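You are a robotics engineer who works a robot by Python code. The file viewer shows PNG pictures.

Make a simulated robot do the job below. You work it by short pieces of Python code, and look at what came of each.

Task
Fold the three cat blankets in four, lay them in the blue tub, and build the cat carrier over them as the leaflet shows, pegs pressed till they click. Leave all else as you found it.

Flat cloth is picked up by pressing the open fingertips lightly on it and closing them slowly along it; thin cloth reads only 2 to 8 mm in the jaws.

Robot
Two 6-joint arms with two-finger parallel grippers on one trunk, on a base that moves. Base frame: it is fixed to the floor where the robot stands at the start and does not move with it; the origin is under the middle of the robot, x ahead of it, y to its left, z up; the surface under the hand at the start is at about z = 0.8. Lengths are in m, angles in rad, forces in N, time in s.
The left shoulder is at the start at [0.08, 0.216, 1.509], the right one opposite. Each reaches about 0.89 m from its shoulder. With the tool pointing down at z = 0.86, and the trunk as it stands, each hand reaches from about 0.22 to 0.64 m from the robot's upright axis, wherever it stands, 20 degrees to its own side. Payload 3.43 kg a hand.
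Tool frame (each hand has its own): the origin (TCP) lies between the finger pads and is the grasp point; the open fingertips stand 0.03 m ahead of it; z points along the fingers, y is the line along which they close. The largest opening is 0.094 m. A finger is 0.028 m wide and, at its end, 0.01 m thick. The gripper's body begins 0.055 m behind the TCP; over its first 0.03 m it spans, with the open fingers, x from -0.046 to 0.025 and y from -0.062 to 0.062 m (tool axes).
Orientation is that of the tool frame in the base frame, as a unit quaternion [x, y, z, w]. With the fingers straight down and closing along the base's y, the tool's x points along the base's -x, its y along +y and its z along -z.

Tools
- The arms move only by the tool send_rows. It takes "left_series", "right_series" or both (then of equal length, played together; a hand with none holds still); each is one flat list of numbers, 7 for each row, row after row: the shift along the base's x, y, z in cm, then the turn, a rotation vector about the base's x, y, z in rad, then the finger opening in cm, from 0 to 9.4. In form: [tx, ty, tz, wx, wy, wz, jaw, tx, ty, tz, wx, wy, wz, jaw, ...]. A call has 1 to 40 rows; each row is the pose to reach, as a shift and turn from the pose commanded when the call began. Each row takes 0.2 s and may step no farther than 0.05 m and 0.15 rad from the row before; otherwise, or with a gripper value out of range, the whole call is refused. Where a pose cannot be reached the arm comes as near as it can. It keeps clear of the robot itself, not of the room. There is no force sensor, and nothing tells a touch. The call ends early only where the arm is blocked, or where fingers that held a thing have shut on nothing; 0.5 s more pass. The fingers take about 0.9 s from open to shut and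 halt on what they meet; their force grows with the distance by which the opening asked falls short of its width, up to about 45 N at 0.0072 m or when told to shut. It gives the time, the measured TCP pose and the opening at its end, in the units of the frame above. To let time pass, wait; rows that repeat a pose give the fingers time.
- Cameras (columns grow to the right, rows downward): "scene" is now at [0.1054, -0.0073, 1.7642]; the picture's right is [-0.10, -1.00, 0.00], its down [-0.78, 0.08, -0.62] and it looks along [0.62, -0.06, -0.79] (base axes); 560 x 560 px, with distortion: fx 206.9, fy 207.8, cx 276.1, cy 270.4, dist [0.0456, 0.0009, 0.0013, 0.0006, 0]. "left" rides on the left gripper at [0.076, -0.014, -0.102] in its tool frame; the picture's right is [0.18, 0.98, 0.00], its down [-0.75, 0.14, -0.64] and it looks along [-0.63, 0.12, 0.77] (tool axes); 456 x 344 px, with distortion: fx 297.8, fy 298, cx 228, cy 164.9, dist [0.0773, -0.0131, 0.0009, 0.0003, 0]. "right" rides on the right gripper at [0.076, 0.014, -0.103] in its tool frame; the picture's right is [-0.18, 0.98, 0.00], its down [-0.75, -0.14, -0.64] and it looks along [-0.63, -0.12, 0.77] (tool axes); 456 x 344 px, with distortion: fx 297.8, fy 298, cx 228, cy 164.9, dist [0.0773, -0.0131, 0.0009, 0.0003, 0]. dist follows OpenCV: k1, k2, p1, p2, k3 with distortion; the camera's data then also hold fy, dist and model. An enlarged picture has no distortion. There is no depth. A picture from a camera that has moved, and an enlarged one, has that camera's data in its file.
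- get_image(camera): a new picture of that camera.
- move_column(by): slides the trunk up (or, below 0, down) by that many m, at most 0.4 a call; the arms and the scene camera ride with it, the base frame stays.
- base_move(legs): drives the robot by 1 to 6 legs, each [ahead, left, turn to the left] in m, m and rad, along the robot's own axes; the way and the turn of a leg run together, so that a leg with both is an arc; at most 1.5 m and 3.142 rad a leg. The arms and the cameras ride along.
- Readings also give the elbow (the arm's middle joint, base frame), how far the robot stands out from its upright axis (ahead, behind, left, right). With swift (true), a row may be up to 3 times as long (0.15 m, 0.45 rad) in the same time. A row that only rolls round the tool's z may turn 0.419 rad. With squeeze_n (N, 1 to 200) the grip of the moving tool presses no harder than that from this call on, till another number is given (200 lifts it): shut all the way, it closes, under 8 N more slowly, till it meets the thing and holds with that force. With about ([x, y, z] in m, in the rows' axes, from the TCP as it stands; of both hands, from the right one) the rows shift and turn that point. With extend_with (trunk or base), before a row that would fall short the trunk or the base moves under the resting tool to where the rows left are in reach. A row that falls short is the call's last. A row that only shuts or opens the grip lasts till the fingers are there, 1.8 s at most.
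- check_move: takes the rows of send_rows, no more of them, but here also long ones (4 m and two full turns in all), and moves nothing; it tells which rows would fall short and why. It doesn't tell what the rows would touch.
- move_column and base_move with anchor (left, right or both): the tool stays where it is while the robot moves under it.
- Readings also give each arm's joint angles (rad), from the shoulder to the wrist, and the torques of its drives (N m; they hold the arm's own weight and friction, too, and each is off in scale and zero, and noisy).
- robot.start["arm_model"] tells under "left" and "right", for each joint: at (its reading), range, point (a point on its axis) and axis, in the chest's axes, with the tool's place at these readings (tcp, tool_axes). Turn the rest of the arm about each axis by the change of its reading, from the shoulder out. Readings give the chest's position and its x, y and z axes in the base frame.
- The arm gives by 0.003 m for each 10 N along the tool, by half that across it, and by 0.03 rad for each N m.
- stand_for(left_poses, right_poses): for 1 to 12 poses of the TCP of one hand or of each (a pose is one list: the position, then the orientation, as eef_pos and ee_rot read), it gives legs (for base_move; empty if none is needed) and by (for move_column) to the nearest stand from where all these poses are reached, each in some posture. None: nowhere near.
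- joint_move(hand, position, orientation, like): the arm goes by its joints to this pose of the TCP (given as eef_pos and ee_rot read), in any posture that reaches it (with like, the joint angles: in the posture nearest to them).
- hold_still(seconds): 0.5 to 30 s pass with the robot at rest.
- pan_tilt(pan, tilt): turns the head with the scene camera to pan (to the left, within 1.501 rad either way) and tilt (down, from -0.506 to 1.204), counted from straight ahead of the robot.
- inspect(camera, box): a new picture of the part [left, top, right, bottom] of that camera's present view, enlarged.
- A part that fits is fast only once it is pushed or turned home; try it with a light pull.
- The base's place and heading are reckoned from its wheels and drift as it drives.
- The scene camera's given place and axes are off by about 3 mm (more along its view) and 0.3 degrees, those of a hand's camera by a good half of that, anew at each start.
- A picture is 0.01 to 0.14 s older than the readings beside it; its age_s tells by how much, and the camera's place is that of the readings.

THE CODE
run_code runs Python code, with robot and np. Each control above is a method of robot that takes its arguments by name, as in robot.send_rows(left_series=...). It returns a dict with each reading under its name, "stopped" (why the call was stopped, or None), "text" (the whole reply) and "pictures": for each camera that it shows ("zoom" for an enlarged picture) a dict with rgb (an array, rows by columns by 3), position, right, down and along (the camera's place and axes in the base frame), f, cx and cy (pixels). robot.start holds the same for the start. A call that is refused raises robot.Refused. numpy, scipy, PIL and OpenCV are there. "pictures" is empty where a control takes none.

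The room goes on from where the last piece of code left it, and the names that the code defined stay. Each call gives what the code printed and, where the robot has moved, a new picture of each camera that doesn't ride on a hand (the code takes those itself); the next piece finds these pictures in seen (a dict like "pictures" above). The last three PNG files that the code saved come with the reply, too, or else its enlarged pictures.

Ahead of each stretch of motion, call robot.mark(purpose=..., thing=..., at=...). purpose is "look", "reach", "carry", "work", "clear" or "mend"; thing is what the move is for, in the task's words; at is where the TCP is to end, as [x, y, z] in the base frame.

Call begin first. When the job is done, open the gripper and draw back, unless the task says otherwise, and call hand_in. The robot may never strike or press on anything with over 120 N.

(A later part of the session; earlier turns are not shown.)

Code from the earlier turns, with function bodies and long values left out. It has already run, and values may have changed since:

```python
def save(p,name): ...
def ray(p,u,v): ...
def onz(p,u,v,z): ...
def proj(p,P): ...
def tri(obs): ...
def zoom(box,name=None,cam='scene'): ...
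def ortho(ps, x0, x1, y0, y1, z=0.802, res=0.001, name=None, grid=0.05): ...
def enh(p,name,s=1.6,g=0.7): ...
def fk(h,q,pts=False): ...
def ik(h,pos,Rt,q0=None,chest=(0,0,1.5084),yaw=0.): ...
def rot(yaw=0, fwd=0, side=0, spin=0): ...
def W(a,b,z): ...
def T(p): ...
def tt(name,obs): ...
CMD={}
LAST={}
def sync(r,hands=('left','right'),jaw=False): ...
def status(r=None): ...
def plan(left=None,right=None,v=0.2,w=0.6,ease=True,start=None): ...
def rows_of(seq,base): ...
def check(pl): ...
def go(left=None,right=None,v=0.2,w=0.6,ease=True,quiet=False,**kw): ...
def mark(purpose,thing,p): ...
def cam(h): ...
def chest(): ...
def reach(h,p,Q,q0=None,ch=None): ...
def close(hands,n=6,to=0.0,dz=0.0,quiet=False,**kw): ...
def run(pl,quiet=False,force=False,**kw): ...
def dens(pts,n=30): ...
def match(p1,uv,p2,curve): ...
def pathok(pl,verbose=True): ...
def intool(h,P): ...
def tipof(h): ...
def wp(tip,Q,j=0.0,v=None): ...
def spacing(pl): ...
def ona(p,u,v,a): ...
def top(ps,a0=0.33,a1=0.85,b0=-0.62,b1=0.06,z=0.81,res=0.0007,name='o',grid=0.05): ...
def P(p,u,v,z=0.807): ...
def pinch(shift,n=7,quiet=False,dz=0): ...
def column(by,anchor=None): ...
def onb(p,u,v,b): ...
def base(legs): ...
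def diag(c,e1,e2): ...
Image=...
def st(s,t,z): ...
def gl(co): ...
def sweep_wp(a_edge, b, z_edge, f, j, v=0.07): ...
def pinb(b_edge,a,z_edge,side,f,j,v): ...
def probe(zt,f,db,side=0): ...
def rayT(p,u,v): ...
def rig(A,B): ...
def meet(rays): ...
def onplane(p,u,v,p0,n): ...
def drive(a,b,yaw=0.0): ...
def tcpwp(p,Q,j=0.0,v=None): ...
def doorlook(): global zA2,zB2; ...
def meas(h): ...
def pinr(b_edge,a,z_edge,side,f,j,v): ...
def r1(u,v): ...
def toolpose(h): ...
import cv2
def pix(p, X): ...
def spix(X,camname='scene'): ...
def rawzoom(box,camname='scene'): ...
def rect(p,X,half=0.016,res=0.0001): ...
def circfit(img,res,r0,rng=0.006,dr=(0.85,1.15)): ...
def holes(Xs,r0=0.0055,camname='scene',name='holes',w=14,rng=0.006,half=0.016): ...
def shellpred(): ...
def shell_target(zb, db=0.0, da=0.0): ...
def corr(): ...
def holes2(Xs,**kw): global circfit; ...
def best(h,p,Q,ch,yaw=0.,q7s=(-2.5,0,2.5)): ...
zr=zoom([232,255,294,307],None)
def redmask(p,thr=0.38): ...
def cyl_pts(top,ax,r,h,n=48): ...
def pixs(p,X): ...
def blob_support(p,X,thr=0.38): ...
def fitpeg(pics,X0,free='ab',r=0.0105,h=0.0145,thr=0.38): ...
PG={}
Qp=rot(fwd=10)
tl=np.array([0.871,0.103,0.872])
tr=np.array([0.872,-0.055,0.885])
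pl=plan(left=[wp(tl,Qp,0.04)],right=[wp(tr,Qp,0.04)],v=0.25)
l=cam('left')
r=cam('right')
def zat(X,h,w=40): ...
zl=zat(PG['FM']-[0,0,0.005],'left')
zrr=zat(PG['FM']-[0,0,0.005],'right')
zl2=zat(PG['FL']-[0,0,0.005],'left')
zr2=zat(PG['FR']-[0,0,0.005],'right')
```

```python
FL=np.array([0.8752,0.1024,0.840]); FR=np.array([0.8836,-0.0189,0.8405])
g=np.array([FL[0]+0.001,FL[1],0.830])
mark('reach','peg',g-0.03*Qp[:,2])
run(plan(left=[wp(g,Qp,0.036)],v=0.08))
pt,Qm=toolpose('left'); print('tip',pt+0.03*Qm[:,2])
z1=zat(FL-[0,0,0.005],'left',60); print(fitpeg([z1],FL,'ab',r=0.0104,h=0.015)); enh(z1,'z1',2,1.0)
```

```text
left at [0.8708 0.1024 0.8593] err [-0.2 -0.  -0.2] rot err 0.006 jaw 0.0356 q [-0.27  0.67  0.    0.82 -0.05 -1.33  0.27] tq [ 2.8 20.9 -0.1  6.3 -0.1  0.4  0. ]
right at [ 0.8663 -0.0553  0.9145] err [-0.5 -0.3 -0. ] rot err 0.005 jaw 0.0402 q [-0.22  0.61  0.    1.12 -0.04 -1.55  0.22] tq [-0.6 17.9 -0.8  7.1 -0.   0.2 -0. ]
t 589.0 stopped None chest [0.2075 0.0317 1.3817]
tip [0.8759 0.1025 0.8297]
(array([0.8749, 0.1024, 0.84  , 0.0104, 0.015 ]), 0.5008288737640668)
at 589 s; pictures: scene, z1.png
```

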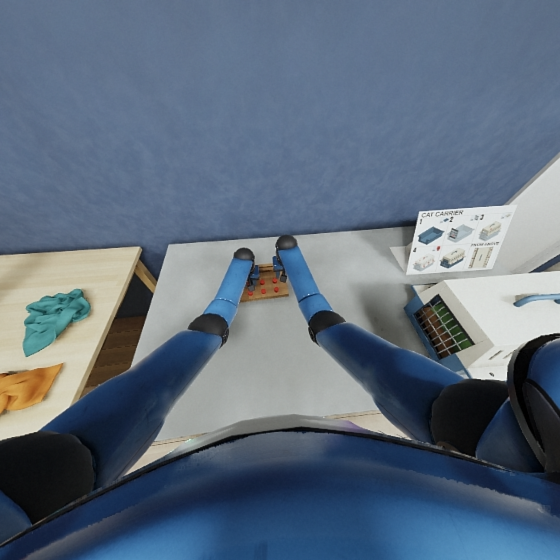

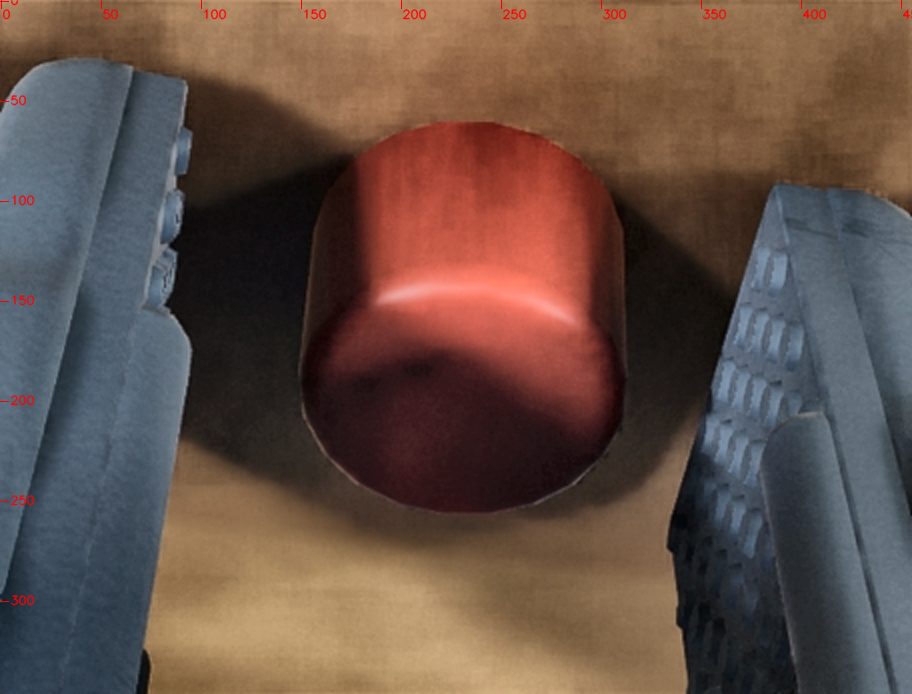

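```python
close(['left'],n=3,to=0.0,squeeze_n=200)
z1=zat(FL-[0,0,0.005],'left',60); enh(z1,'z1',1,1.0)
GRIP={'left':toolpose('left')}
if LAST['r']['left_gripper' if 'left_gripper' in LAST['r'] else [k for k in LAST['r'] if 'left' in k and ('open' in k or 'grip' in k)][0]] is not None: pass
print([k for k in LAST['r']])
```

```text
left at [0.8707 0.1025 0.8598] err [-0.3  0.1  0.3] rot err 0.006 jaw 0.0186 q [-0.27  0.67  0.    0.83 -0.05 -1.33  0.27] tq [ 2.6 20.  -0.1  6.2 -0.1  0.2  0.1]
right at [ 0.8662 -0.0553  0.9146] err [-0.6 -0.3  0.1] rot err 0.005 jaw 0.0402 q [-0.22  0.61  0.    1.12 -0.04 -1.55  0.22] tq [-1.1 17.5 -0.7  7.4 -0.   0.1 -0. ]
t 590.5 stopped None chest [0.2073 0.0317 1.3818]
['stopped', 'text', 'clock', 'left_eef_pos', 'left_ee_rot', 'left_gripper_width', 'left_joint angles', 'left_joint torques', 'left_elbow', 'right_eef_pos', 'right_ee_rot', 'right_gripper_width', 'right_joint angles', 'right_joint torques', 'right_elbow', "left joints allow a turn about the tool's z of", 'trunk travel left (down, up)', 'robot x, y, heading', 'stands out', 'chest position', 'chest axes', 'head pan, tilt', 'pictures']
at 591 s; pictures: scene, z1.png
```

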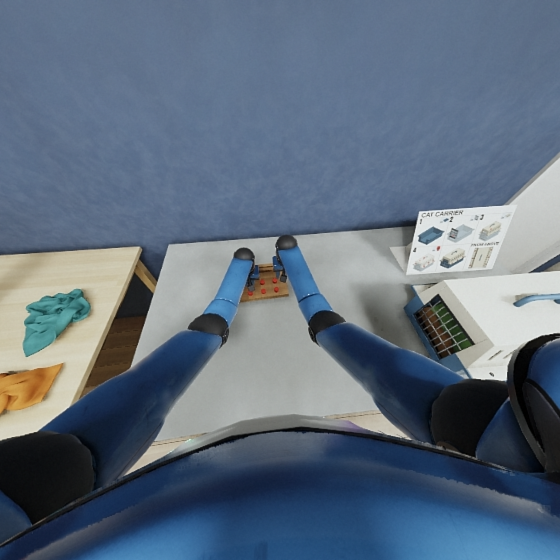

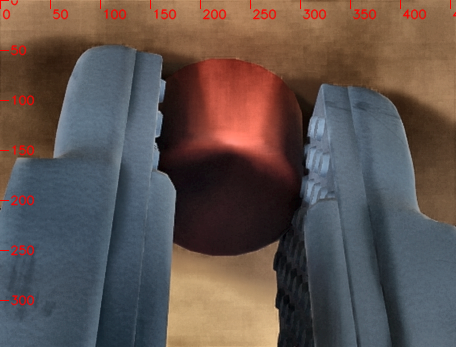

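```python
mark('carry','peg',(0.419,-0.626,0.96))
run(plan(left=[wp(g+[0,0,0.04],Qp,0.0)],v=0.08))
z1=zat(FL+[0,0,0.028],'left',60); enh(z1,'z1',2,1.0)
z2=zoom([240,268,280,305],None); enh(z2,'z2',2,1.0)
```

```text
left at [0.8708 0.1025 0.8991] err [-0.2  0.1 -0.4] rot err 0.006 jaw 0.0184 q [-0.27  0.65  0.    0.98 -0.05 -1.47  0.26] tq [ 2.5 20.6 -0.2  6.5 -0.1  0.2  0. ]
right at [ 0.8663 -0.0553  0.9145] err [-0.5 -0.3 -0. ] rot err 0.005 jaw 0.0402 q [-0.22  0.61  0.    1.12 -0.04 -1.55  0.22] tq [-1.2 17.4 -0.9  7.6 -0.   0.2 -0.1]
t 591.6 stopped None chest [0.2074 0.0317 1.3818]
at 592 s; pictures: scene, z1.png, z2.png
```

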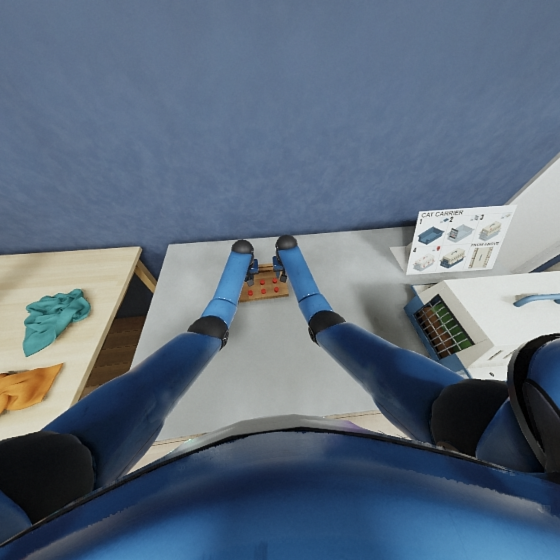

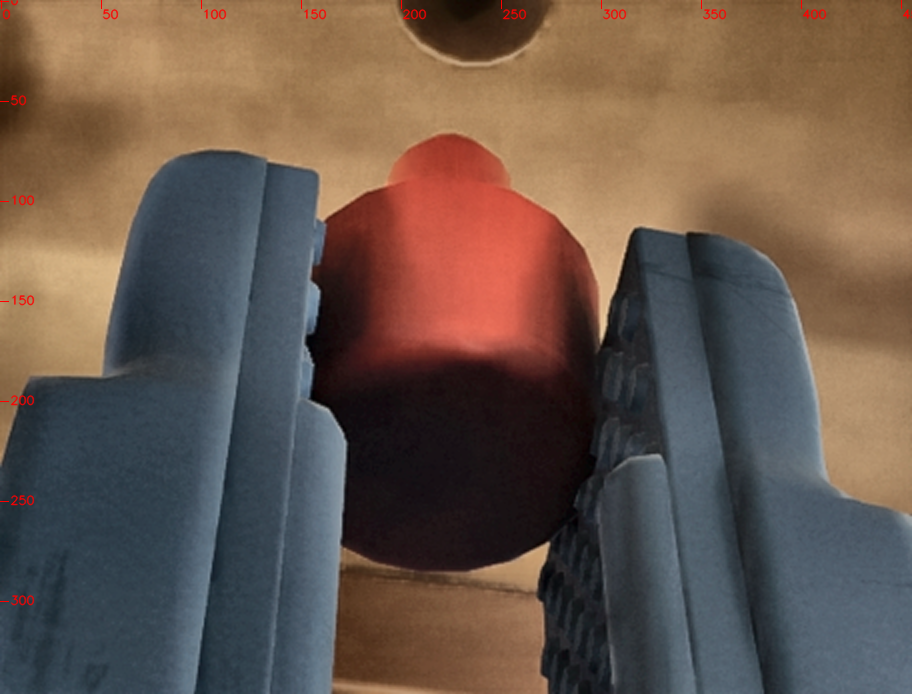

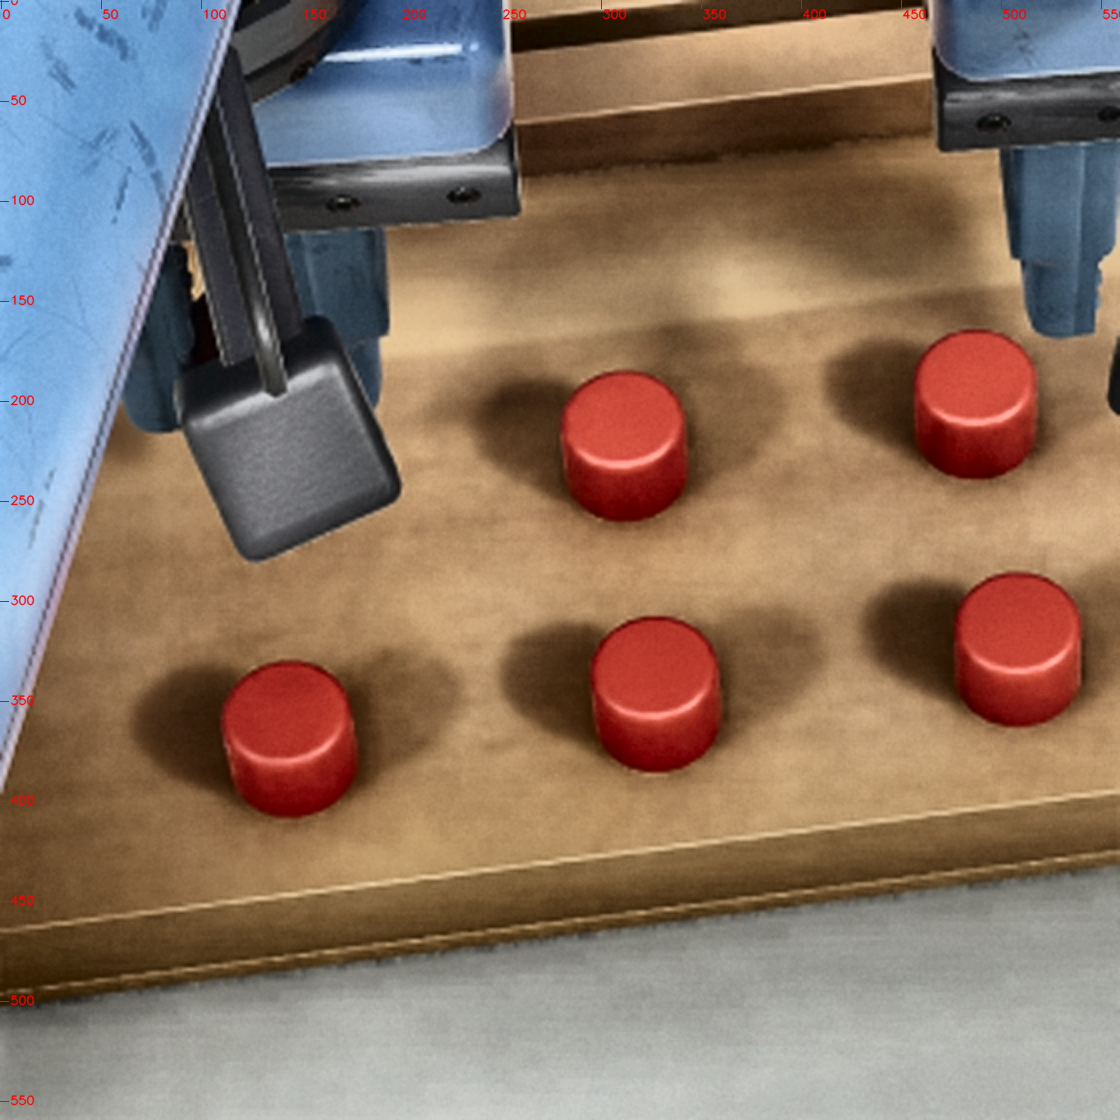

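```python
def totool(h,X,pose=None):
    p,Q=pose or toolpose(h); return Q.T@(np.array(X)-p)
def fromtool(h,x,pose=None):
    p,Q=pose or toolpose(h); return p+Q@np.array(x)
PEGT={'left':(totool('left',[0.8749,0.1024,0.840],GRIP['left']),GRIP['left'][1].T@np.array([0,0,1.]))}
print(PEGT)
top_=fromtool('left',PEGT['left'][0]); print(top_)
o,d=rayT(z1,225,66); print(o,d)
t=(top_[0]-o[0])/d[0]; print('stem tip on axis',o+t*d,'len below top',top_[2]-(o+t*d)[2])
o,d=rayT(z1,195,88); o2,d2=rayT(z1,255,90); t=(top_[0]-o[0])/d[0]; t2=(top_[0]-o2[0])/d2[0]; print(o+t*d,o2+t2*d2)
print(spix(top_,'right'))
print(holes([(0.875,0.1024,0.8245)],r0=0.0058,camname='left',w=40,name='h'))
c,_y=chest()
TL=np.array([c[0]+0.47,c[1]+0.15,1.04]); TR=np.array([c[0]+0.47,c[1]-0.15,1.04]); Qt=rot(fwd=30)
print(reach('left',TL,Qt),reach('right',TR,Qt))
```

```text
{'left': (array([-0.0008, -0.0002,  0.0202]), array([-0.1715,  0.0034, -0.9852]))}
[0.875  0.1024 0.8793]
[0.9051 0.1053 0.8   ] [-0.5594 -0.0777  0.8252]
stem tip on axis [0.875  0.1011 0.8444] len below top 0.034931768602167734
[0.875 0.097 0.851] [0.875  0.1057 0.8489]
[591.1042  49.6722]
[[0.8753 0.1024 0.8245]]
(array([-0.2338,  0.0228,  0.    ,  2.3273, -0.1159, -1.8363,  0.1654]), 7.046006004468182e-09) (array([-0.2145,  0.0133,  0.    ,  2.3391, -0.1149, -1.8383,  0.1636]), 3.134256581596161e-09)
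at 592 s; pictures: h.png
```

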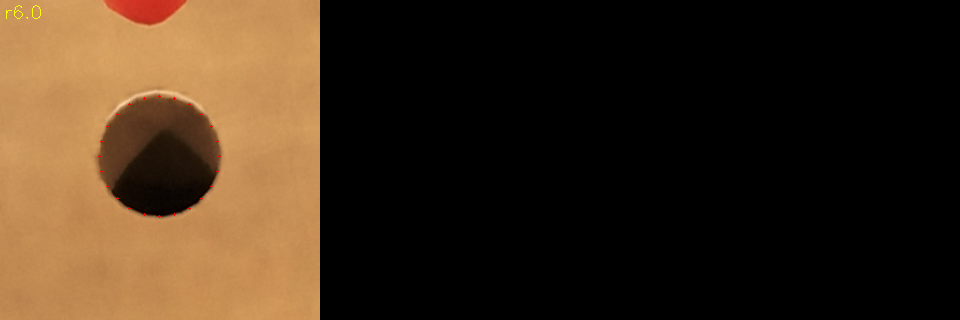

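```python
gr=np.array([FR[0]+0.001,FR[1],0.8305])
pl=plan(left=[((CMD['left'][0]+TL)/2+[0,0.01,0],rot(fwd=20),0.0),(TL,Qt,0.0)],right=[wp(gr+[-0.002,-0.002,0.028],Qp,0.037,0.18),wp(gr,Qp,0.036,0.18)])
pathok(pl)
mark('reach','peg',gr-0.03*Qp[:,2]); run(pl)
pt,Qm=toolpose('right'); print('tip',pt+0.03*Qm[:,2])
z1=zat(FR-[0,0,0.005],'right',60); sR=fitpeg([z1],FR,'ab',r=0.0104,h=0.015,thr=0.33); print(sR); enh(z1,'z1',2,1.0)
```

```text
left 10 worst 0.0000 end [-0.23  0.02  0.    2.33 -0.12 -1.84  0.17] min [-0.27  0.02  0.    1.05 -0.12 -1.84  0.17] max [-0.23  0.62  0.    2.33 -0.05 -1.49  0.26]
right 10 worst 0.0000 end [-0.28  0.72  0.    0.73 -0.05 -1.29  0.3 ] min [-0.28  0.61  0.    0.73 -0.05 -1.54  0.23] max [-0.23  0.72  0.    1.1  -0.04 -1.29  0.3 ]
left at [0.6777 0.1815 1.0404] err [ 0.2 -0.2  0.4] rot err 0.003 jaw 0.0184 q [-0.23  0.03  0.    2.33 -0.11 -1.84  0.16] tq [ 3.   9.4 -0.1  6.  -0.1  0.6 -0. ]
right at [ 0.8796 -0.0189  0.8603] err [ 0.2 -0.   0.3] rot err 0.005 jaw 0.0373 q [-0.28  0.72  0.    0.74 -0.05 -1.3   0.29] tq [-0.8 19.4 -0.6  6.9 -0.   0.2 -0.1]
t 594.1 stopped None chest [0.2076 0.0318 1.3818]
tip [ 0.8848 -0.019   0.8307]
(array([ 0.8835, -0.0187,  0.8405,  0.0104,  0.015 ]), 0.14327798558983407)
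at 594 s; pictures: scene, z1.png
```

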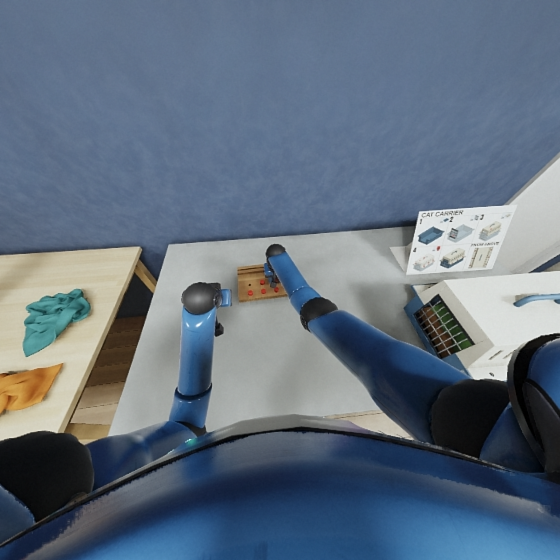

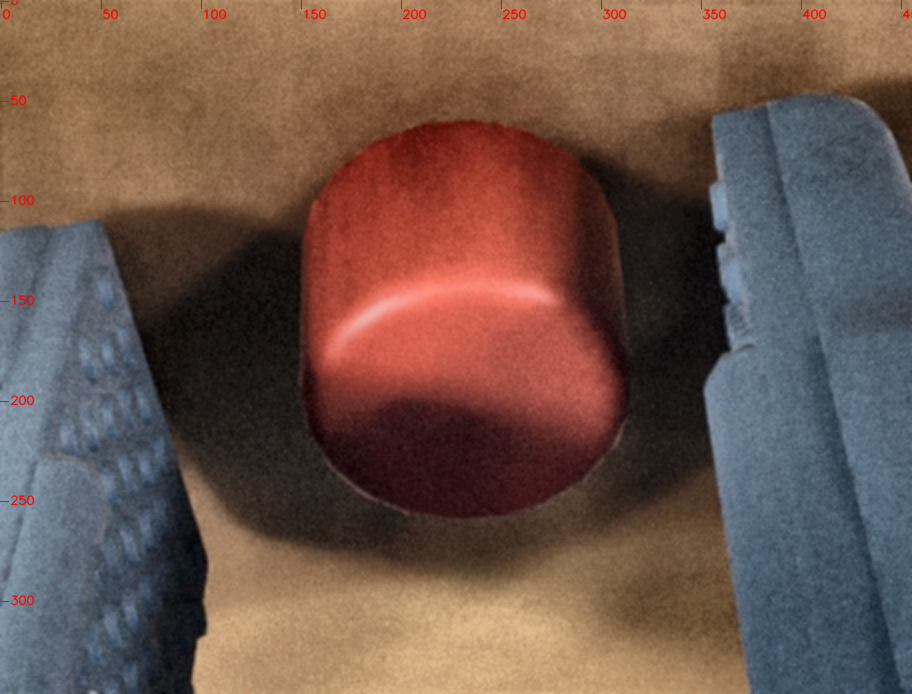

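```python
close(['right'],n=3,to=0.0,squeeze_n=200)
GRIP['right']=toolpose('right'); jw=LAST['r']['right_gripper_width']
PEGT['right']=(totool('right',sR[0][:3],GRIP['right']),GRIP['right'][1].T@np.array([0,0,1.])); print(PEGT)
assert 0.016<jw<0.022
mark('carry','peg',(0.422,-0.925,0.96))
pl=plan(right=[wp(gr+[0,0,0.022],Qp,0.0,0.08),wp(gr+[-0.003,-0.002,0.042],Qp,0.0,0.15),(TR,Qt,0.0,0.25)])
print([np.round(x[0]+0.03*x[1][:,2]-gr,4) for x in pl['right'][:5]])
run(pl)
for h in ('left','right'):
    z1=zat(fromtool(h,PEGT[h][0]+[0.002,0,0.012]),h,60); enh(z1,'z'+h,1,1.0)
z2=zoom([232,255,294,307],None); enh(z2,'z2',1,1.0)
```

```text
left at [0.6776 0.1815 1.0406] err [ 0.1 -0.2  0.6] rot err 0.003 jaw 0.0184 q [-0.23  0.03  0.    2.33 -0.11 -1.84  0.16] tq [ 2.8  8.6 -0.1  5.9 -0.2  0.8  0. ]
right at [ 0.879  -0.0187  0.8597] err [-0.4  0.2 -0.3] rot err 0.009 jaw 0.0184 q [-0.28  0.72  0.    0.75 -0.05 -1.29  0.3 ] tq [-1.3 18.7 -0.9  7.   0.   0.  -0.1]
t 595.8 stopped None chest [0.2071 0.0318 1.3818]
{'left': (array([-0.0008, -0.0002,  0.0202]), array([-0.1715,  0.0034, -0.9852])), 'right': (array([-0.001 ,  0.0001,  0.0197]), array([-0.1798, -0.0022, -0.9837]))}
[array([0.    , 0.    , 0.0019]), array([0.   , 0.   , 0.008]), array([0.    , 0.    , 0.0192]), array([-0.0012, -0.0008,  0.033 ]), array([-0.0046, -0.0033,  0.0491])]
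left at [0.6778 0.1816 1.0404] err [ 0.3 -0.2  0.4] rot err 0.003 jaw 0.0184 q [-0.23  0.03  0.    2.33 -0.11 -1.84  0.16] tq [ 2.6  8.8 -0.1  5.8 -0.1  0.7  0. ]
right at [ 0.6774 -0.1188  1.0399] err [-0.  -0.5 -0.1] rot err 0.003 jaw 0.0184 q [-0.21  0.01  0.    2.34 -0.12 -1.84  0.17] tq [-0.8  7.4 -0.6  6.4 -0.1  0.5 -0.1]
t 598.9 stopped None chest [0.2074 0.0318 1.3818]
at 599 s; pictures: scene, zleft.png, zright.png, z2.png
```

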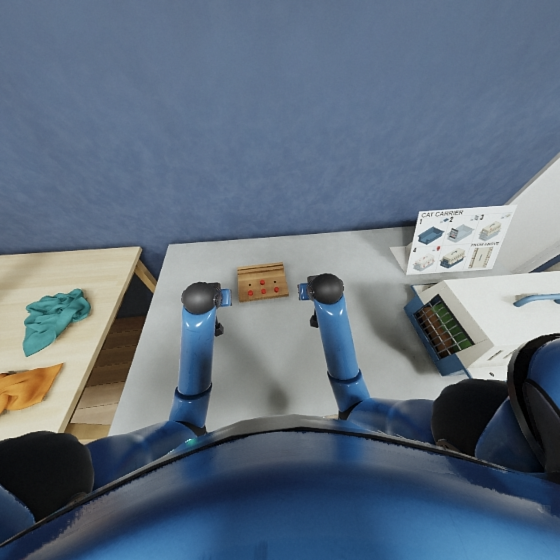

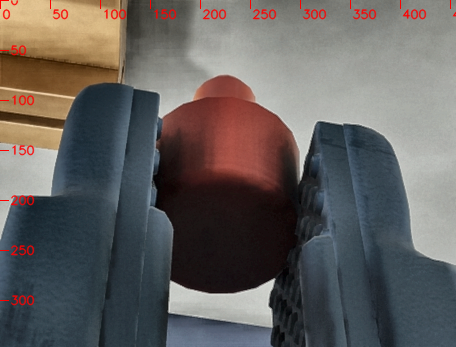

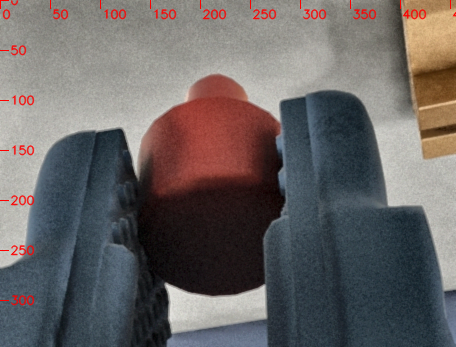

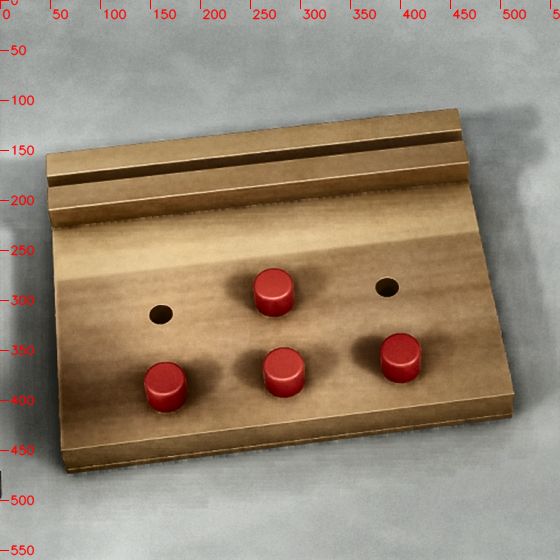

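```python
mark('carry','pegs',(0.419,-0.626,0.99))
column(0.125)
drive(-0.03,-0.776)
z=zoom([195,250,335,360],None); enh(z,'car',2,1.0)
```

```text
left at [0.6771 0.1817 1.1648] err [-0.3 -0.  -0.3] rot err 0.003 jaw 0.0184 q [-0.23  0.02  0.    2.33 -0.11 -1.84  0.16] tq [ 2.4  9.  -0.2  6.2 -0.2  0.6  0. ]
right at [ 0.6773 -0.1188  1.1643] err [-0.1 -0.5 -0.8] rot err 0.003 jaw 0.0184 q [-0.21  0.01  0.    2.34 -0.12 -1.84  0.17] tq [-1.2  7.9 -0.6  7.  -0.1  0.5 -0. ]
t 600.9 stopped None chest [0.2069 0.0318 1.5069]
left at [ 0.4455 -0.6062  1.1652] err [0. 0. 0.] rot err 0.000 jaw 0.0184 q [-0.23  0.03  0.    2.33 -0.11 -1.84  0.16] tq [ 2.9  8.8 -0.2  5.7 -0.2  0.7  0. ]
right at [ 0.4457 -0.9065  1.165 ] err [0. 0. 0.] rot err 0.000 jaw 0.0184 q [-0.22  0.01  0.    2.34 -0.12 -1.84  0.17] tq [-0.9  7.5 -1.1  6.3 -0.1  0.5 -0.1]
t 607.3 stopped None chest [-0.0246 -0.7569  1.5069]
[-0.1325, -0.7423, -0.121] (array([-0.0246, -0.7569,  1.5069]), np.float64(0.01056118415567961))
stopped None
at 607 s; pictures: scene, car.png
```

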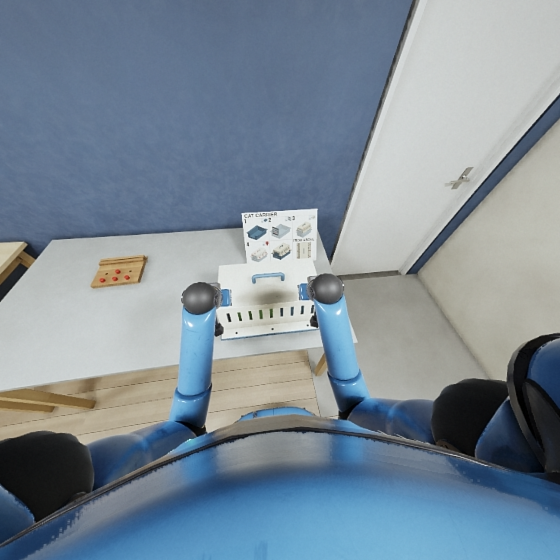

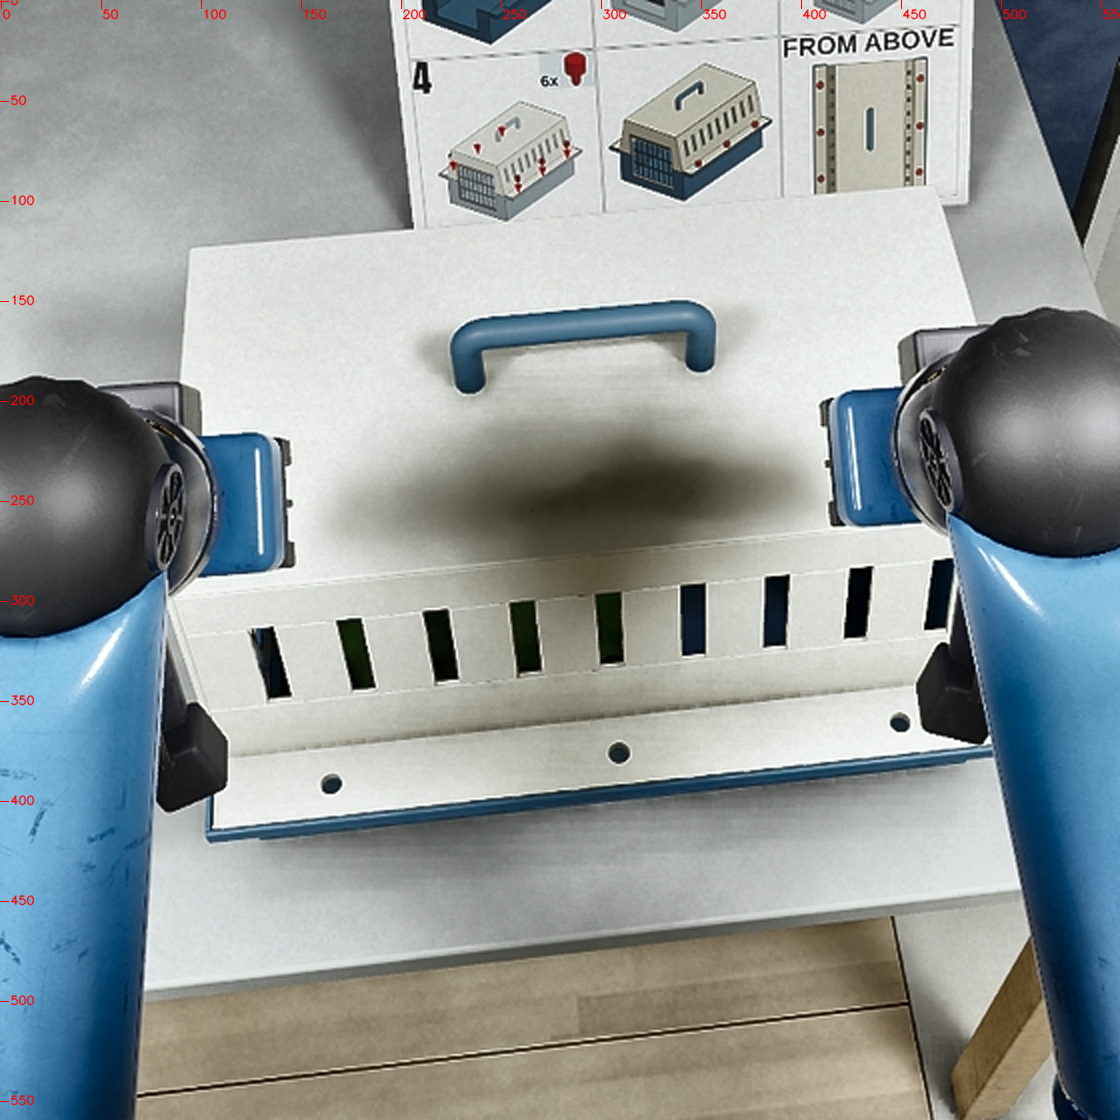

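```python
g0=[P(z,166,391,0.926),P(z,309.5,375.5,0.926),P(z,450,360.5,0.926)]
Hn=holes(g0,name='holes'); print(Hn)
def setcar(Hn):
    global CC,CY,HH
    d=Hn[0]-Hn[-1]; CY=np.arctan2(-d[0],d[1]); m=(Hn[0]+Hn[-1])/2
    ea=np.array([np.cos(CY),np.sin(CY),0]); eb=np.array([-np.sin(CY),np.cos(CY),0]); CC=m+0.1543*ea
    HH={r_+c_:CC+s*0.1543*ea+t*0.15*eb for r_,s in (('N',-1),('F',1)) for c_,t in (('L',1),('M',0),('R',-1))}
    print('centre',CC,'yaw',np.degrees(CY))
setcar(Hn)
from matplotlib.path import Path as _P
```

```text
[[ 0.4234 -0.6275  0.926 ]
 [ 0.4275 -0.7772  0.926 ]
 [ 0.4314 -0.9271  0.926 ]]
centre [ 0.5817 -0.7732  0.926 ] yaw 1.526970490922857
Traceback (most recent call last):
  File "code235", line 10, in <module>
    from matplotlib.path import Path as _P
ModuleNotFoundError: No module named 'matplotlib'
at 607 s; pictures: holes.png
```

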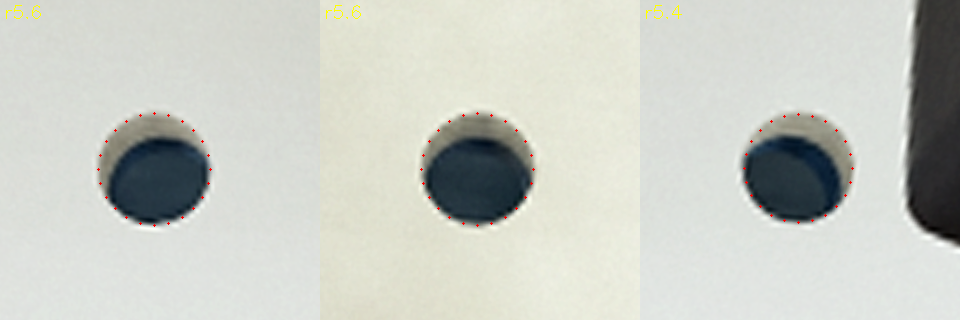

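```python
POLY=np.array([[-0.173,0.90],[-0.173,0.927],[-0.131,0.927],[-0.1065,1.055],[0.1065,1.055],[0.131,0.927],[0.173,0.927],[0.173,0.90]])*1000
def handpts(j=0.04,peg=True):
    pts=[]
    for zz,xs,ys in ((0.03,(-0.014,0.014),(-j/2-0.01,j/2+0.01)),(-0.02,(-0.016,0.016),(-j/2-0.02,j/2+0.02)),(-0.055,(-0.046,0.025),(-0.062,0,0.062)),(-0.085,(-0.046,0.025),(-0.062,0,0.062)),(-0.11,(-0.055,0.035),(-0.062,0,0.062)),(-0.14,(-0.055,0.04),(-0.05,0,0.05)),(-0.085,(0.055,0.10),(-0.035,0.035)),(-0.125,(0.06,0.11),(-0.035,0.035))):
        pts+=[(x,y,zz) for x in xs for y in ys]
    if peg: pts.append((0.005,0,0.053))
    return np.array(pts)
def clear(p,Q,j=0.02,peg=True,skiptips=False):
    hp=handpts(j,peg)
    if skiptips: hp=hp[hp[:,2]<0.0]
    X=p+hp@Q.T; ea=np.array([np.cos(CY),np.sin(CY),0]); eb=np.array([-np.sin(CY),np.cos(CY),0]); out=[]
    for x in X:
        u=(x-CC)@ea; v=(x-CC)@eb
        d=-cv2.pointPolygonTest(POLY.astype(np.float32),(float(u*1000),float(x[2]*1000)),True)/1000
        e=abs(v)-0.212
        if e>0: d=np.hypot(max(d,0),e)
        dh=np.linalg.norm([max(abs(u)-0.009,0),max(abs(v)-0.07,0),max(x[2]-1.105,0)])
        out.append(min(d,dh))
    return min(out)
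def pegpose(h,hole,dz,Q):
    # TCP so that the head's underside is dz above the hole
    return np.array(hole)+[0,0,dz+0.016]-Q@PEGT[h][0]
Qn=rot(yaw=np.degrees(CY),fwd=10)
off=np.array([-0.001,0.002,0])
hv={h:pegpose(h,HH[k]+off,0.034,Qn) for h,k in (('left','NL'),('right','NR'))}; print(hv)
W_={h:[(np.array([hv[h][0]-0.016,hv[h][1]*0.6+CMD[h][0][1]*0.4,1.085]),rot(yaw=np.degrees(CY),fwd=20),0.0),(hv[h],Qn,0.0)] for h in hv}
pl=plan(**W_,v=0.18); pathok(pl)
for h in pl: print(h,[round(clear(*x[:2]),3) for x in pl[h]])
print('seated',clear(pegpose('left',HH['NL'],0,Qn),Qn,skiptips=True))
```

```text
{'left': array([ 0.4181, -0.6253,  0.9958]), 'right': array([ 0.4261, -0.9254,  0.9952])}
left 8 worst 0.0000 end [-0.27 -0.03  0.    1.89 -0.05 -1.69  0.27] min [-0.29 -0.1   0.    1.89 -0.12 -1.84  0.17] max [-0.24  0.01  0.    2.33 -0.05 -1.69  0.28]
right 8 worst 0.0000 end [-0.12 -0.04  0.    1.9  -0.02 -1.68  0.1 ] min [-0.21 -0.11  0.    1.9  -0.11 -1.84  0.1 ] max [-0.12 -0.    0.    2.34 -0.02 -1.68  0.16]
left [0.056, 0.045, 0.047, 0.046, 0.041, 0.031, 0.021, 0.016]
right [0.058, 0.048, 0.048, 0.046, 0.04, 0.031, 0.021, 0.015]
seated 0.010198290366229205
at 607 s; pictures: none, as the robot has not moved
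```

```python
mark('carry','pegs',hv['left']); run(pl)
HM={}
for h,k in (('left','NL'),('right','NR')):
    HM[h]=holes([HH[k]+off],camname=h,w=40,name='h'+h)[0]; print(h,HM[h],HM[h]-HH[k],'peg',fromtool(h,PEGT[h][0]))
zs=[zat(HH[k]+[0,0,0.022],h,75) for h,k in (('left','NL'),('right','NR'))]
Image.fromarray(np.hstack([z_['rgb'] for z_ in zs])).resize((1824,694)).save('hands.png')
```

```text
left at [ 0.418  -0.6252  0.996 ] err [-0.1  0.1  0.2] rot err 0.004 jaw 0.0184 q [-0.26 -0.03  0.    1.89 -0.04 -1.69  0.27] tq [ 2.8  8.4 -0.1  7.  -0.2  0.3  0. ]
right at [ 0.4257 -0.9255  0.9951] err [-0.4 -0.1 -0.1] rot err 0.005 jaw 0.0184 q [-0.12 -0.05  0.    1.9  -0.02 -1.68  0.1 ] tq [-1.2  8.3 -0.6  7.7 -0.1  0.2 -0.1]
t 609.3 stopped None chest [-0.0247 -0.757   1.5069]
left [ 0.4246 -0.6263  0.926 ] [0.0012 0.001  0.    ] peg [ 0.4223 -0.6253  0.9762]
right [ 0.434  -0.9279  0.926 ] [ 0.0025 -0.0006  0.    ] peg [ 0.4301 -0.9253  0.9759]
at 609 s; pictures: scene, hleft.png, hright.png, hands.png
```

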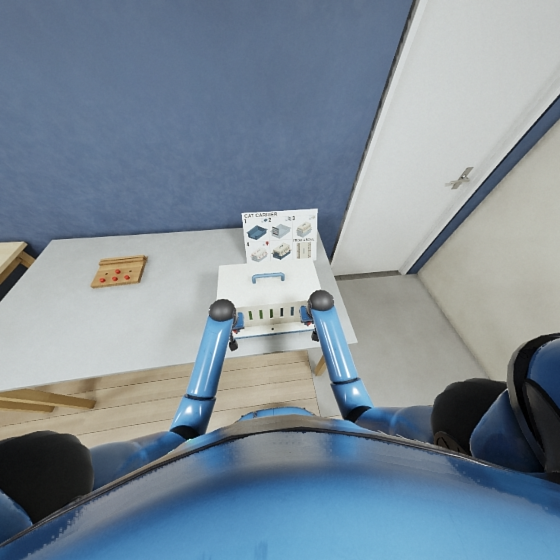

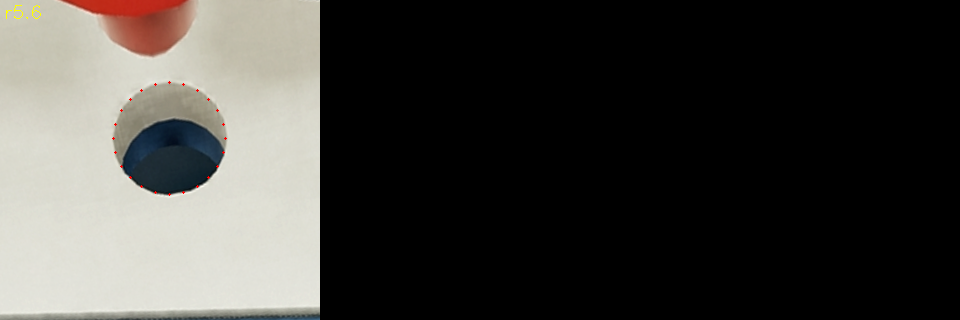

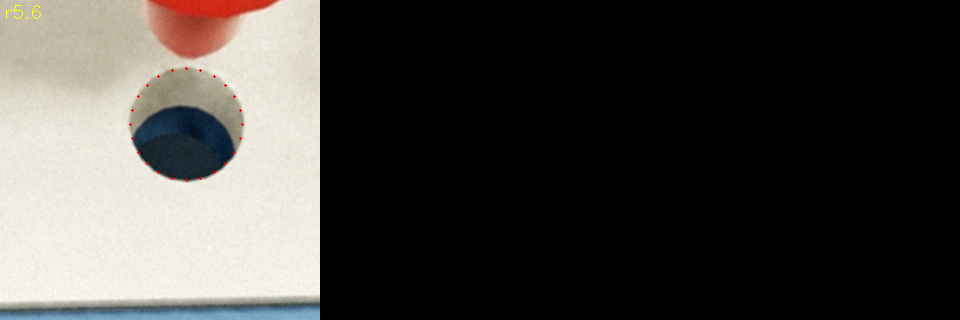

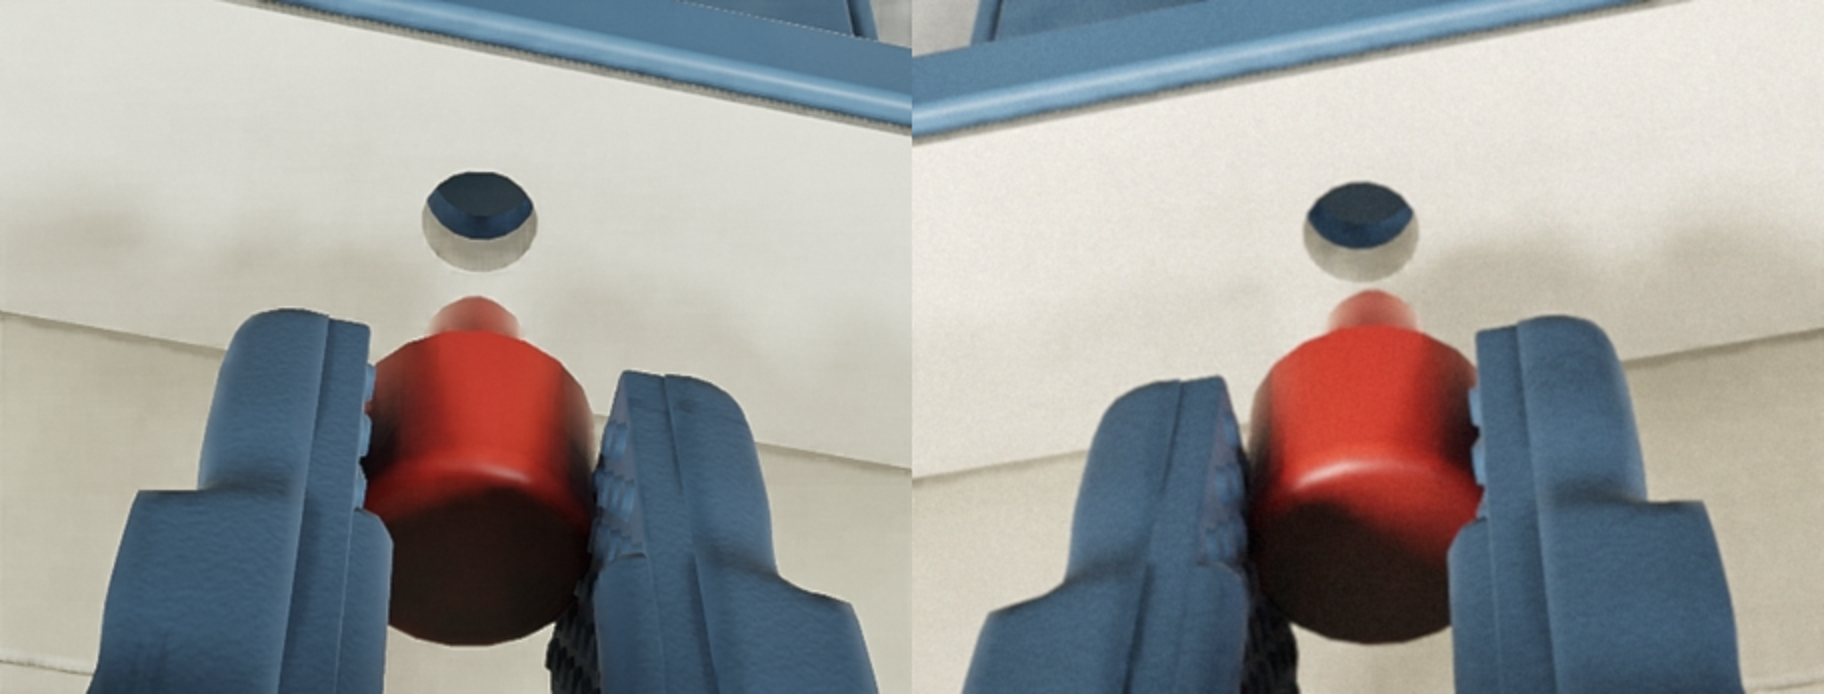

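```python
def pegmodel(top,ax):
    return [cyl_pts(top,ax,0.0104,0.016), np.vstack([cyl_pts(top-0.016*ax,ax,0.0044,0.012),cyl_pts(top-0.031*ax,ax,0.002,0.001)])]
def overlay(h,hole=None,w=50,name=None):
    p,Q=toolpose(h); top=p+Q@PEGT[h][0]; ax=Q@PEGT[h][1]
    z_=zat(top-0.022*ax,h,w); im=cv2.resize(z_['rgb'],None,fx=2,fy=2,interpolation=cv2.INTER_CUBIC).copy()
    for C in pegmodel(top,ax):
        hull=cv2.convexHull(((pixs(z_,C)+0.5)*2-0.5).astype(np.float32)).astype(np.int32); cv2.polylines(im,[hull],True,(0,255,0),1)
    if hole is not None:
        C=cyl_pts(np.array(hole),[0,0,1],0.0056,0)[:48]; cv2.polylines(im,[((pixs(z_,C)+0.5)*2-0.5).astype(np.int32)],True,(255,255,0),1)
    return im,z_
ims=[overlay(h,HM[h])[0] for h in ('left','right')]
Image.fromarray(np.hstack(ims)).save('ov.png')
for h in ('left','right'): print(h,toolpose(h)[1]@PEGT[h][1],spix(HH['NM'],h))
```

```text
left [-0.0025  0.0077  1.    ] [-66.6357   9.5192]
right [ 0.0027 -0.006   1.    ] [516.231   11.6566]
at 609 s; pictures: ov.png
```

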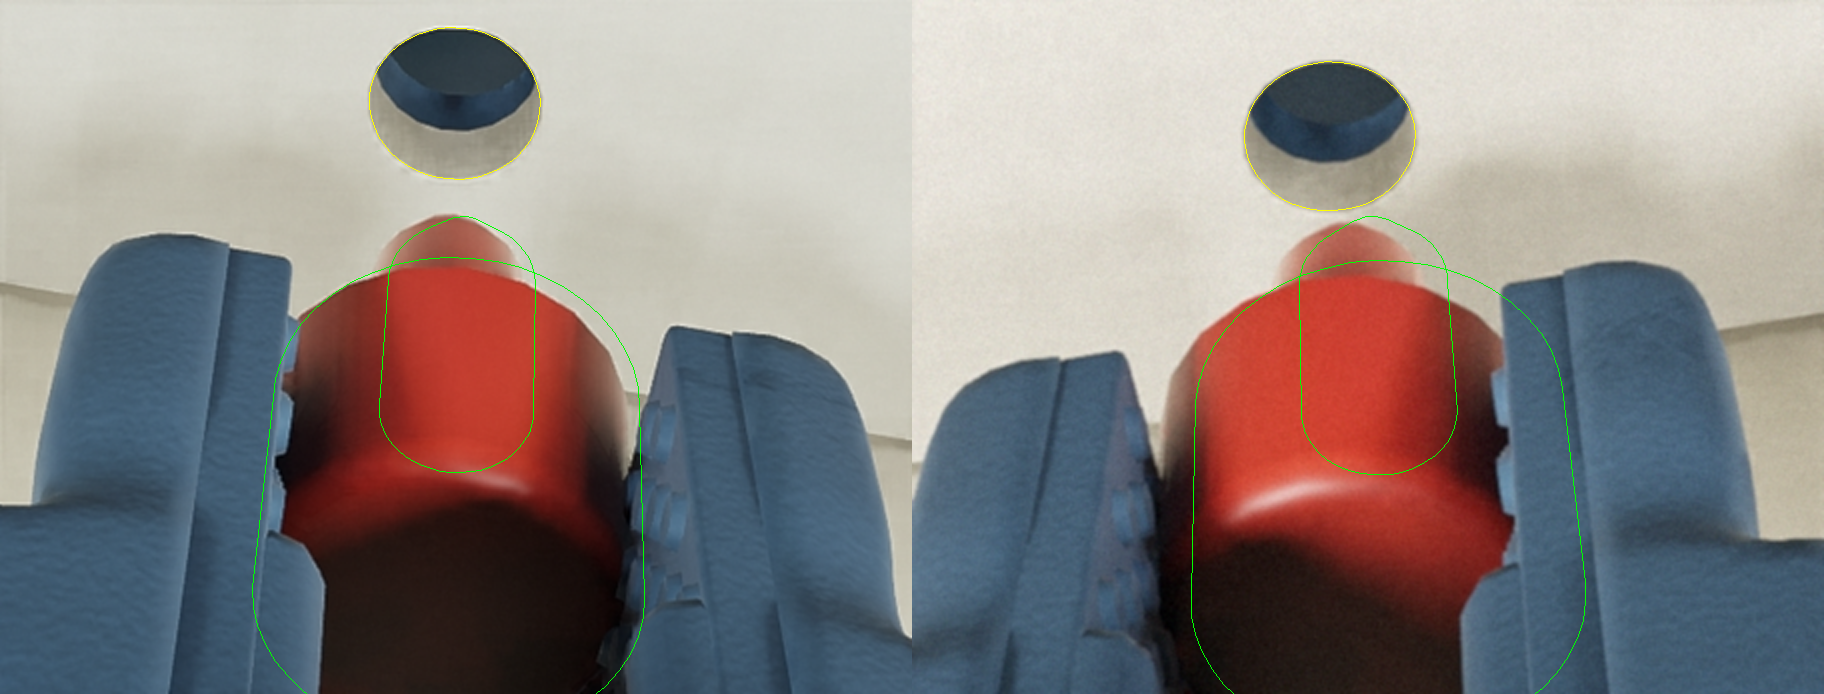

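```python
PEGT['left']=(np.array([-0.0011,-0.00095,0.0202]),PEGT['left'][1]); PEGT['right']=(np.array([-0.0016,-0.0014,0.0197]),PEGT['right'][1])
def tgt(h,hole,dz):
    p,Qm=toolpose(h); return np.array(hole)+[0,0,dz+0.016]-Qm@PEGT[h][0]
def pegoff(h,hole):
    p,Q=toolpose(h); top=p+Q@PEGT[h][0]; ax=Q@PEGT[h][1]; return np.round((top-0.016*ax-hole)*1000,1)
mark('work','pegs',tgt('left',HM['left'],0.0))
pl=plan(**{h:[(tgt(h,HM[h],0.022),Qn,0.0,0.05),(tgt(h,HM[h],0.011),Qn,0.0,0.03)] for h in HM})
run(pl)
for h in HM: print(h,pegoff(h,HM[h]))
Image.fromarray(np.hstack([overlay(h,HM[h])[0] for h in ('left','right')])).save('ov.png')
```

```text
left at [ 0.4198 -0.6251  0.9738] err [-0.1  0.3  1.1] rot err 0.003 jaw 0.0184 q [-0.26 -0.04  0.    1.82 -0.04 -1.62  0.27] tq [ 2.8  8.2 -0.   5.9 -0.   0.2  0. ]
right at [ 0.4288 -0.9264  0.9732] err [-0.   0.3  1.1] rot err 0.006 jaw 0.0184 q [-0.12 -0.05  0.    1.83 -0.02 -1.61  0.1 ] tq [-1.4  6.6 -0.6  6.1 -0.   0.   0. ]
t 610.5 stopped None chest [-0.0252 -0.7567  1.507 ]
left [-0.   0.2 12.1]
right [ 0.   0.3 12.1]
at 610 s; pictures: scene, ov.png
```

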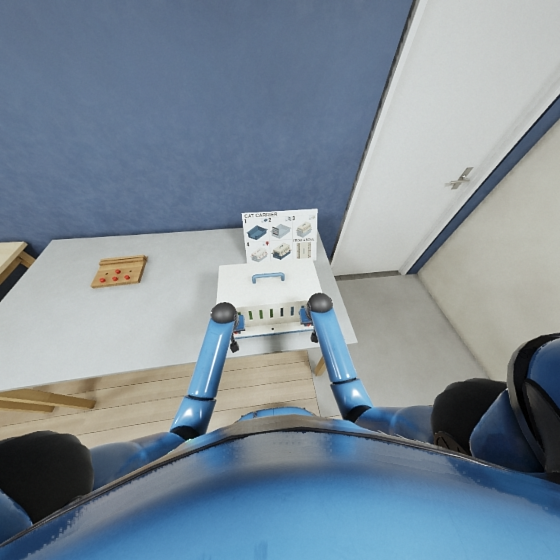

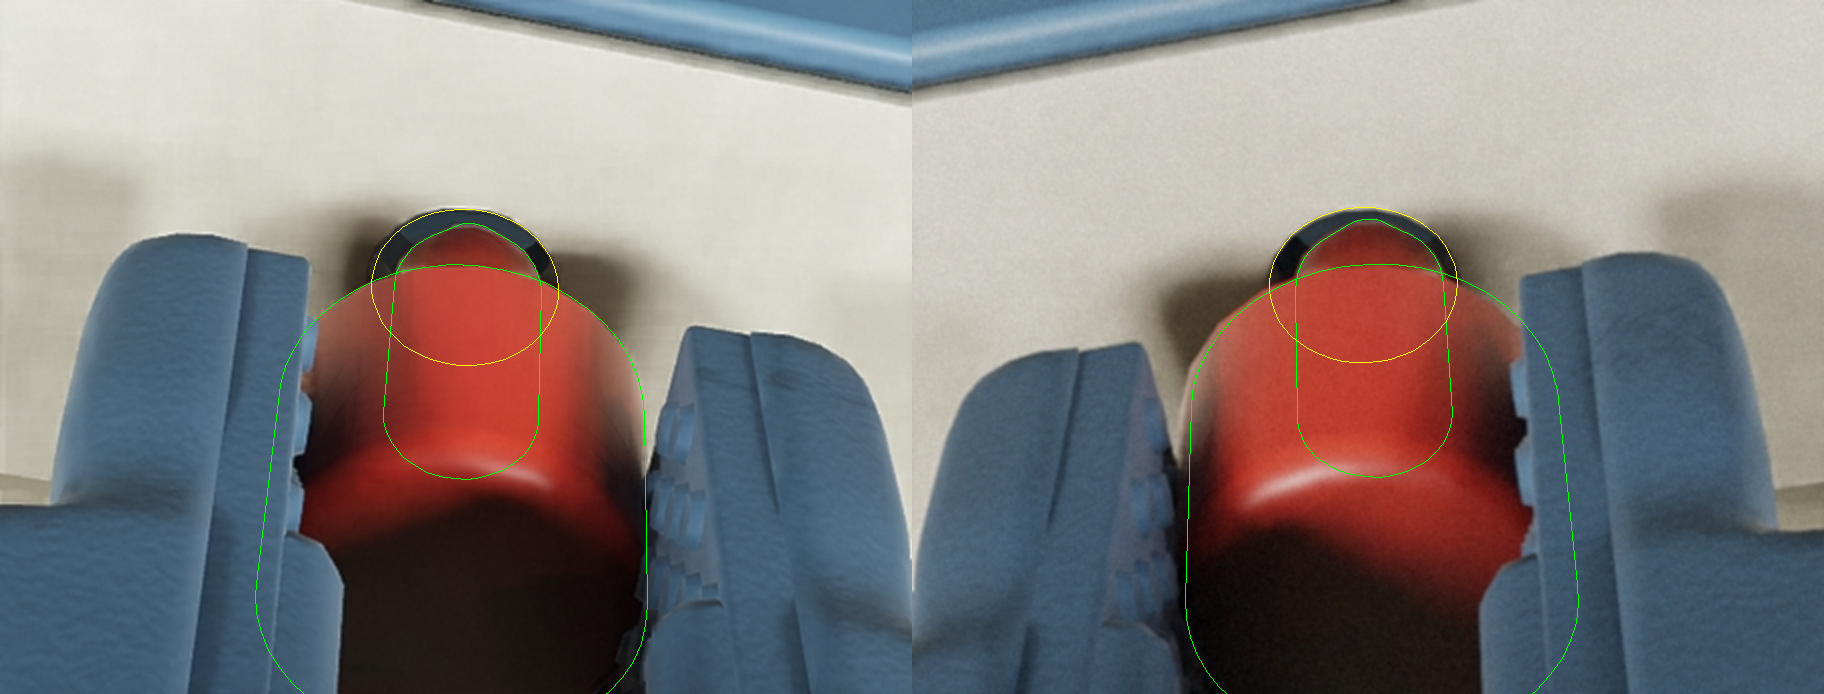

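```python
def vz(h,dz): 
    p=CMD[h][0].copy(); p[2]=tgt(h,HM[h],dz)[2]; return (p,CMD[h][1],CMD[h][2])
zref=zoom([195,250,335,360],None)
def roofshift():
    z_=zoom([195,250,335,360],None); out=[]
    for (u,v) in ((95,124),(464,93),(234,165),(350,155)):
        a_=cv2.cvtColor(zref['rgb'],cv2.COLOR_RGB2GRAY).astype(np.float32); b_=cv2.cvtColor(z_['rgb'],cv2.COLOR_RGB2GRAY).astype(np.float32)
        t=cv2.resize(a_[v-12:v+12,u-12:u+12],None,fx=4,fy=4,interpolation=cv2.INTER_CUBIC); s=cv2.resize(b_[v-24:v+24,u-24:u+24],None,fx=4,fy=4,interpolation=cv2.INTER_CUBIC)
        m=cv2.matchTemplate(s,t,cv2.TM_CCOEFF_NORMED); i=np.unravel_index(m.argmax(),m.shape); out.append(((i[1]-48)/4,(i[0]-48)/4))
    return [(float(a),float(b)) for a,b in out]
run(plan(left=[vz('left',0.0)],right=[vz('right',0.007)],v=0.015))
for h in HM: print(h,pegoff(h,HM[h]))
print(roofshift())
Image.fromarray(np.hstack([overlay(h,HM[h])[0] for h in ('left','right')])).save('ov.png')
```

```text
left at [ 0.4197 -0.625   0.9667] err [-0.3  0.4  5. ] rot err 0.007 jaw 0.0184 q [-0.26 -0.04  0.    1.8  -0.05 -1.59  0.27] tq [ 2.3  4.7 -0.1  3.1  0.1  0.1  0. ]
right at [ 0.4287 -0.9263  0.9704] err [-0.1  0.4  2.3] rot err 0.010 jaw 0.0184 q [-0.12 -0.05  0.    1.82 -0.02 -1.59  0.1 ] tq [-1.2  5.4 -0.5  5.4  0.  -0.1 -0.1]
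t 611.9 stopped None chest [-0.0264 -0.757   1.507 ]
left [0.  0.3 5. ]
right [0.  0.4 9.3]
[(0.0, -0.25), (-0.25, 0.0), (-0.25, -0.25), (-0.25, -0.25)]
at 612 s; pictures: scene, ov.png
```

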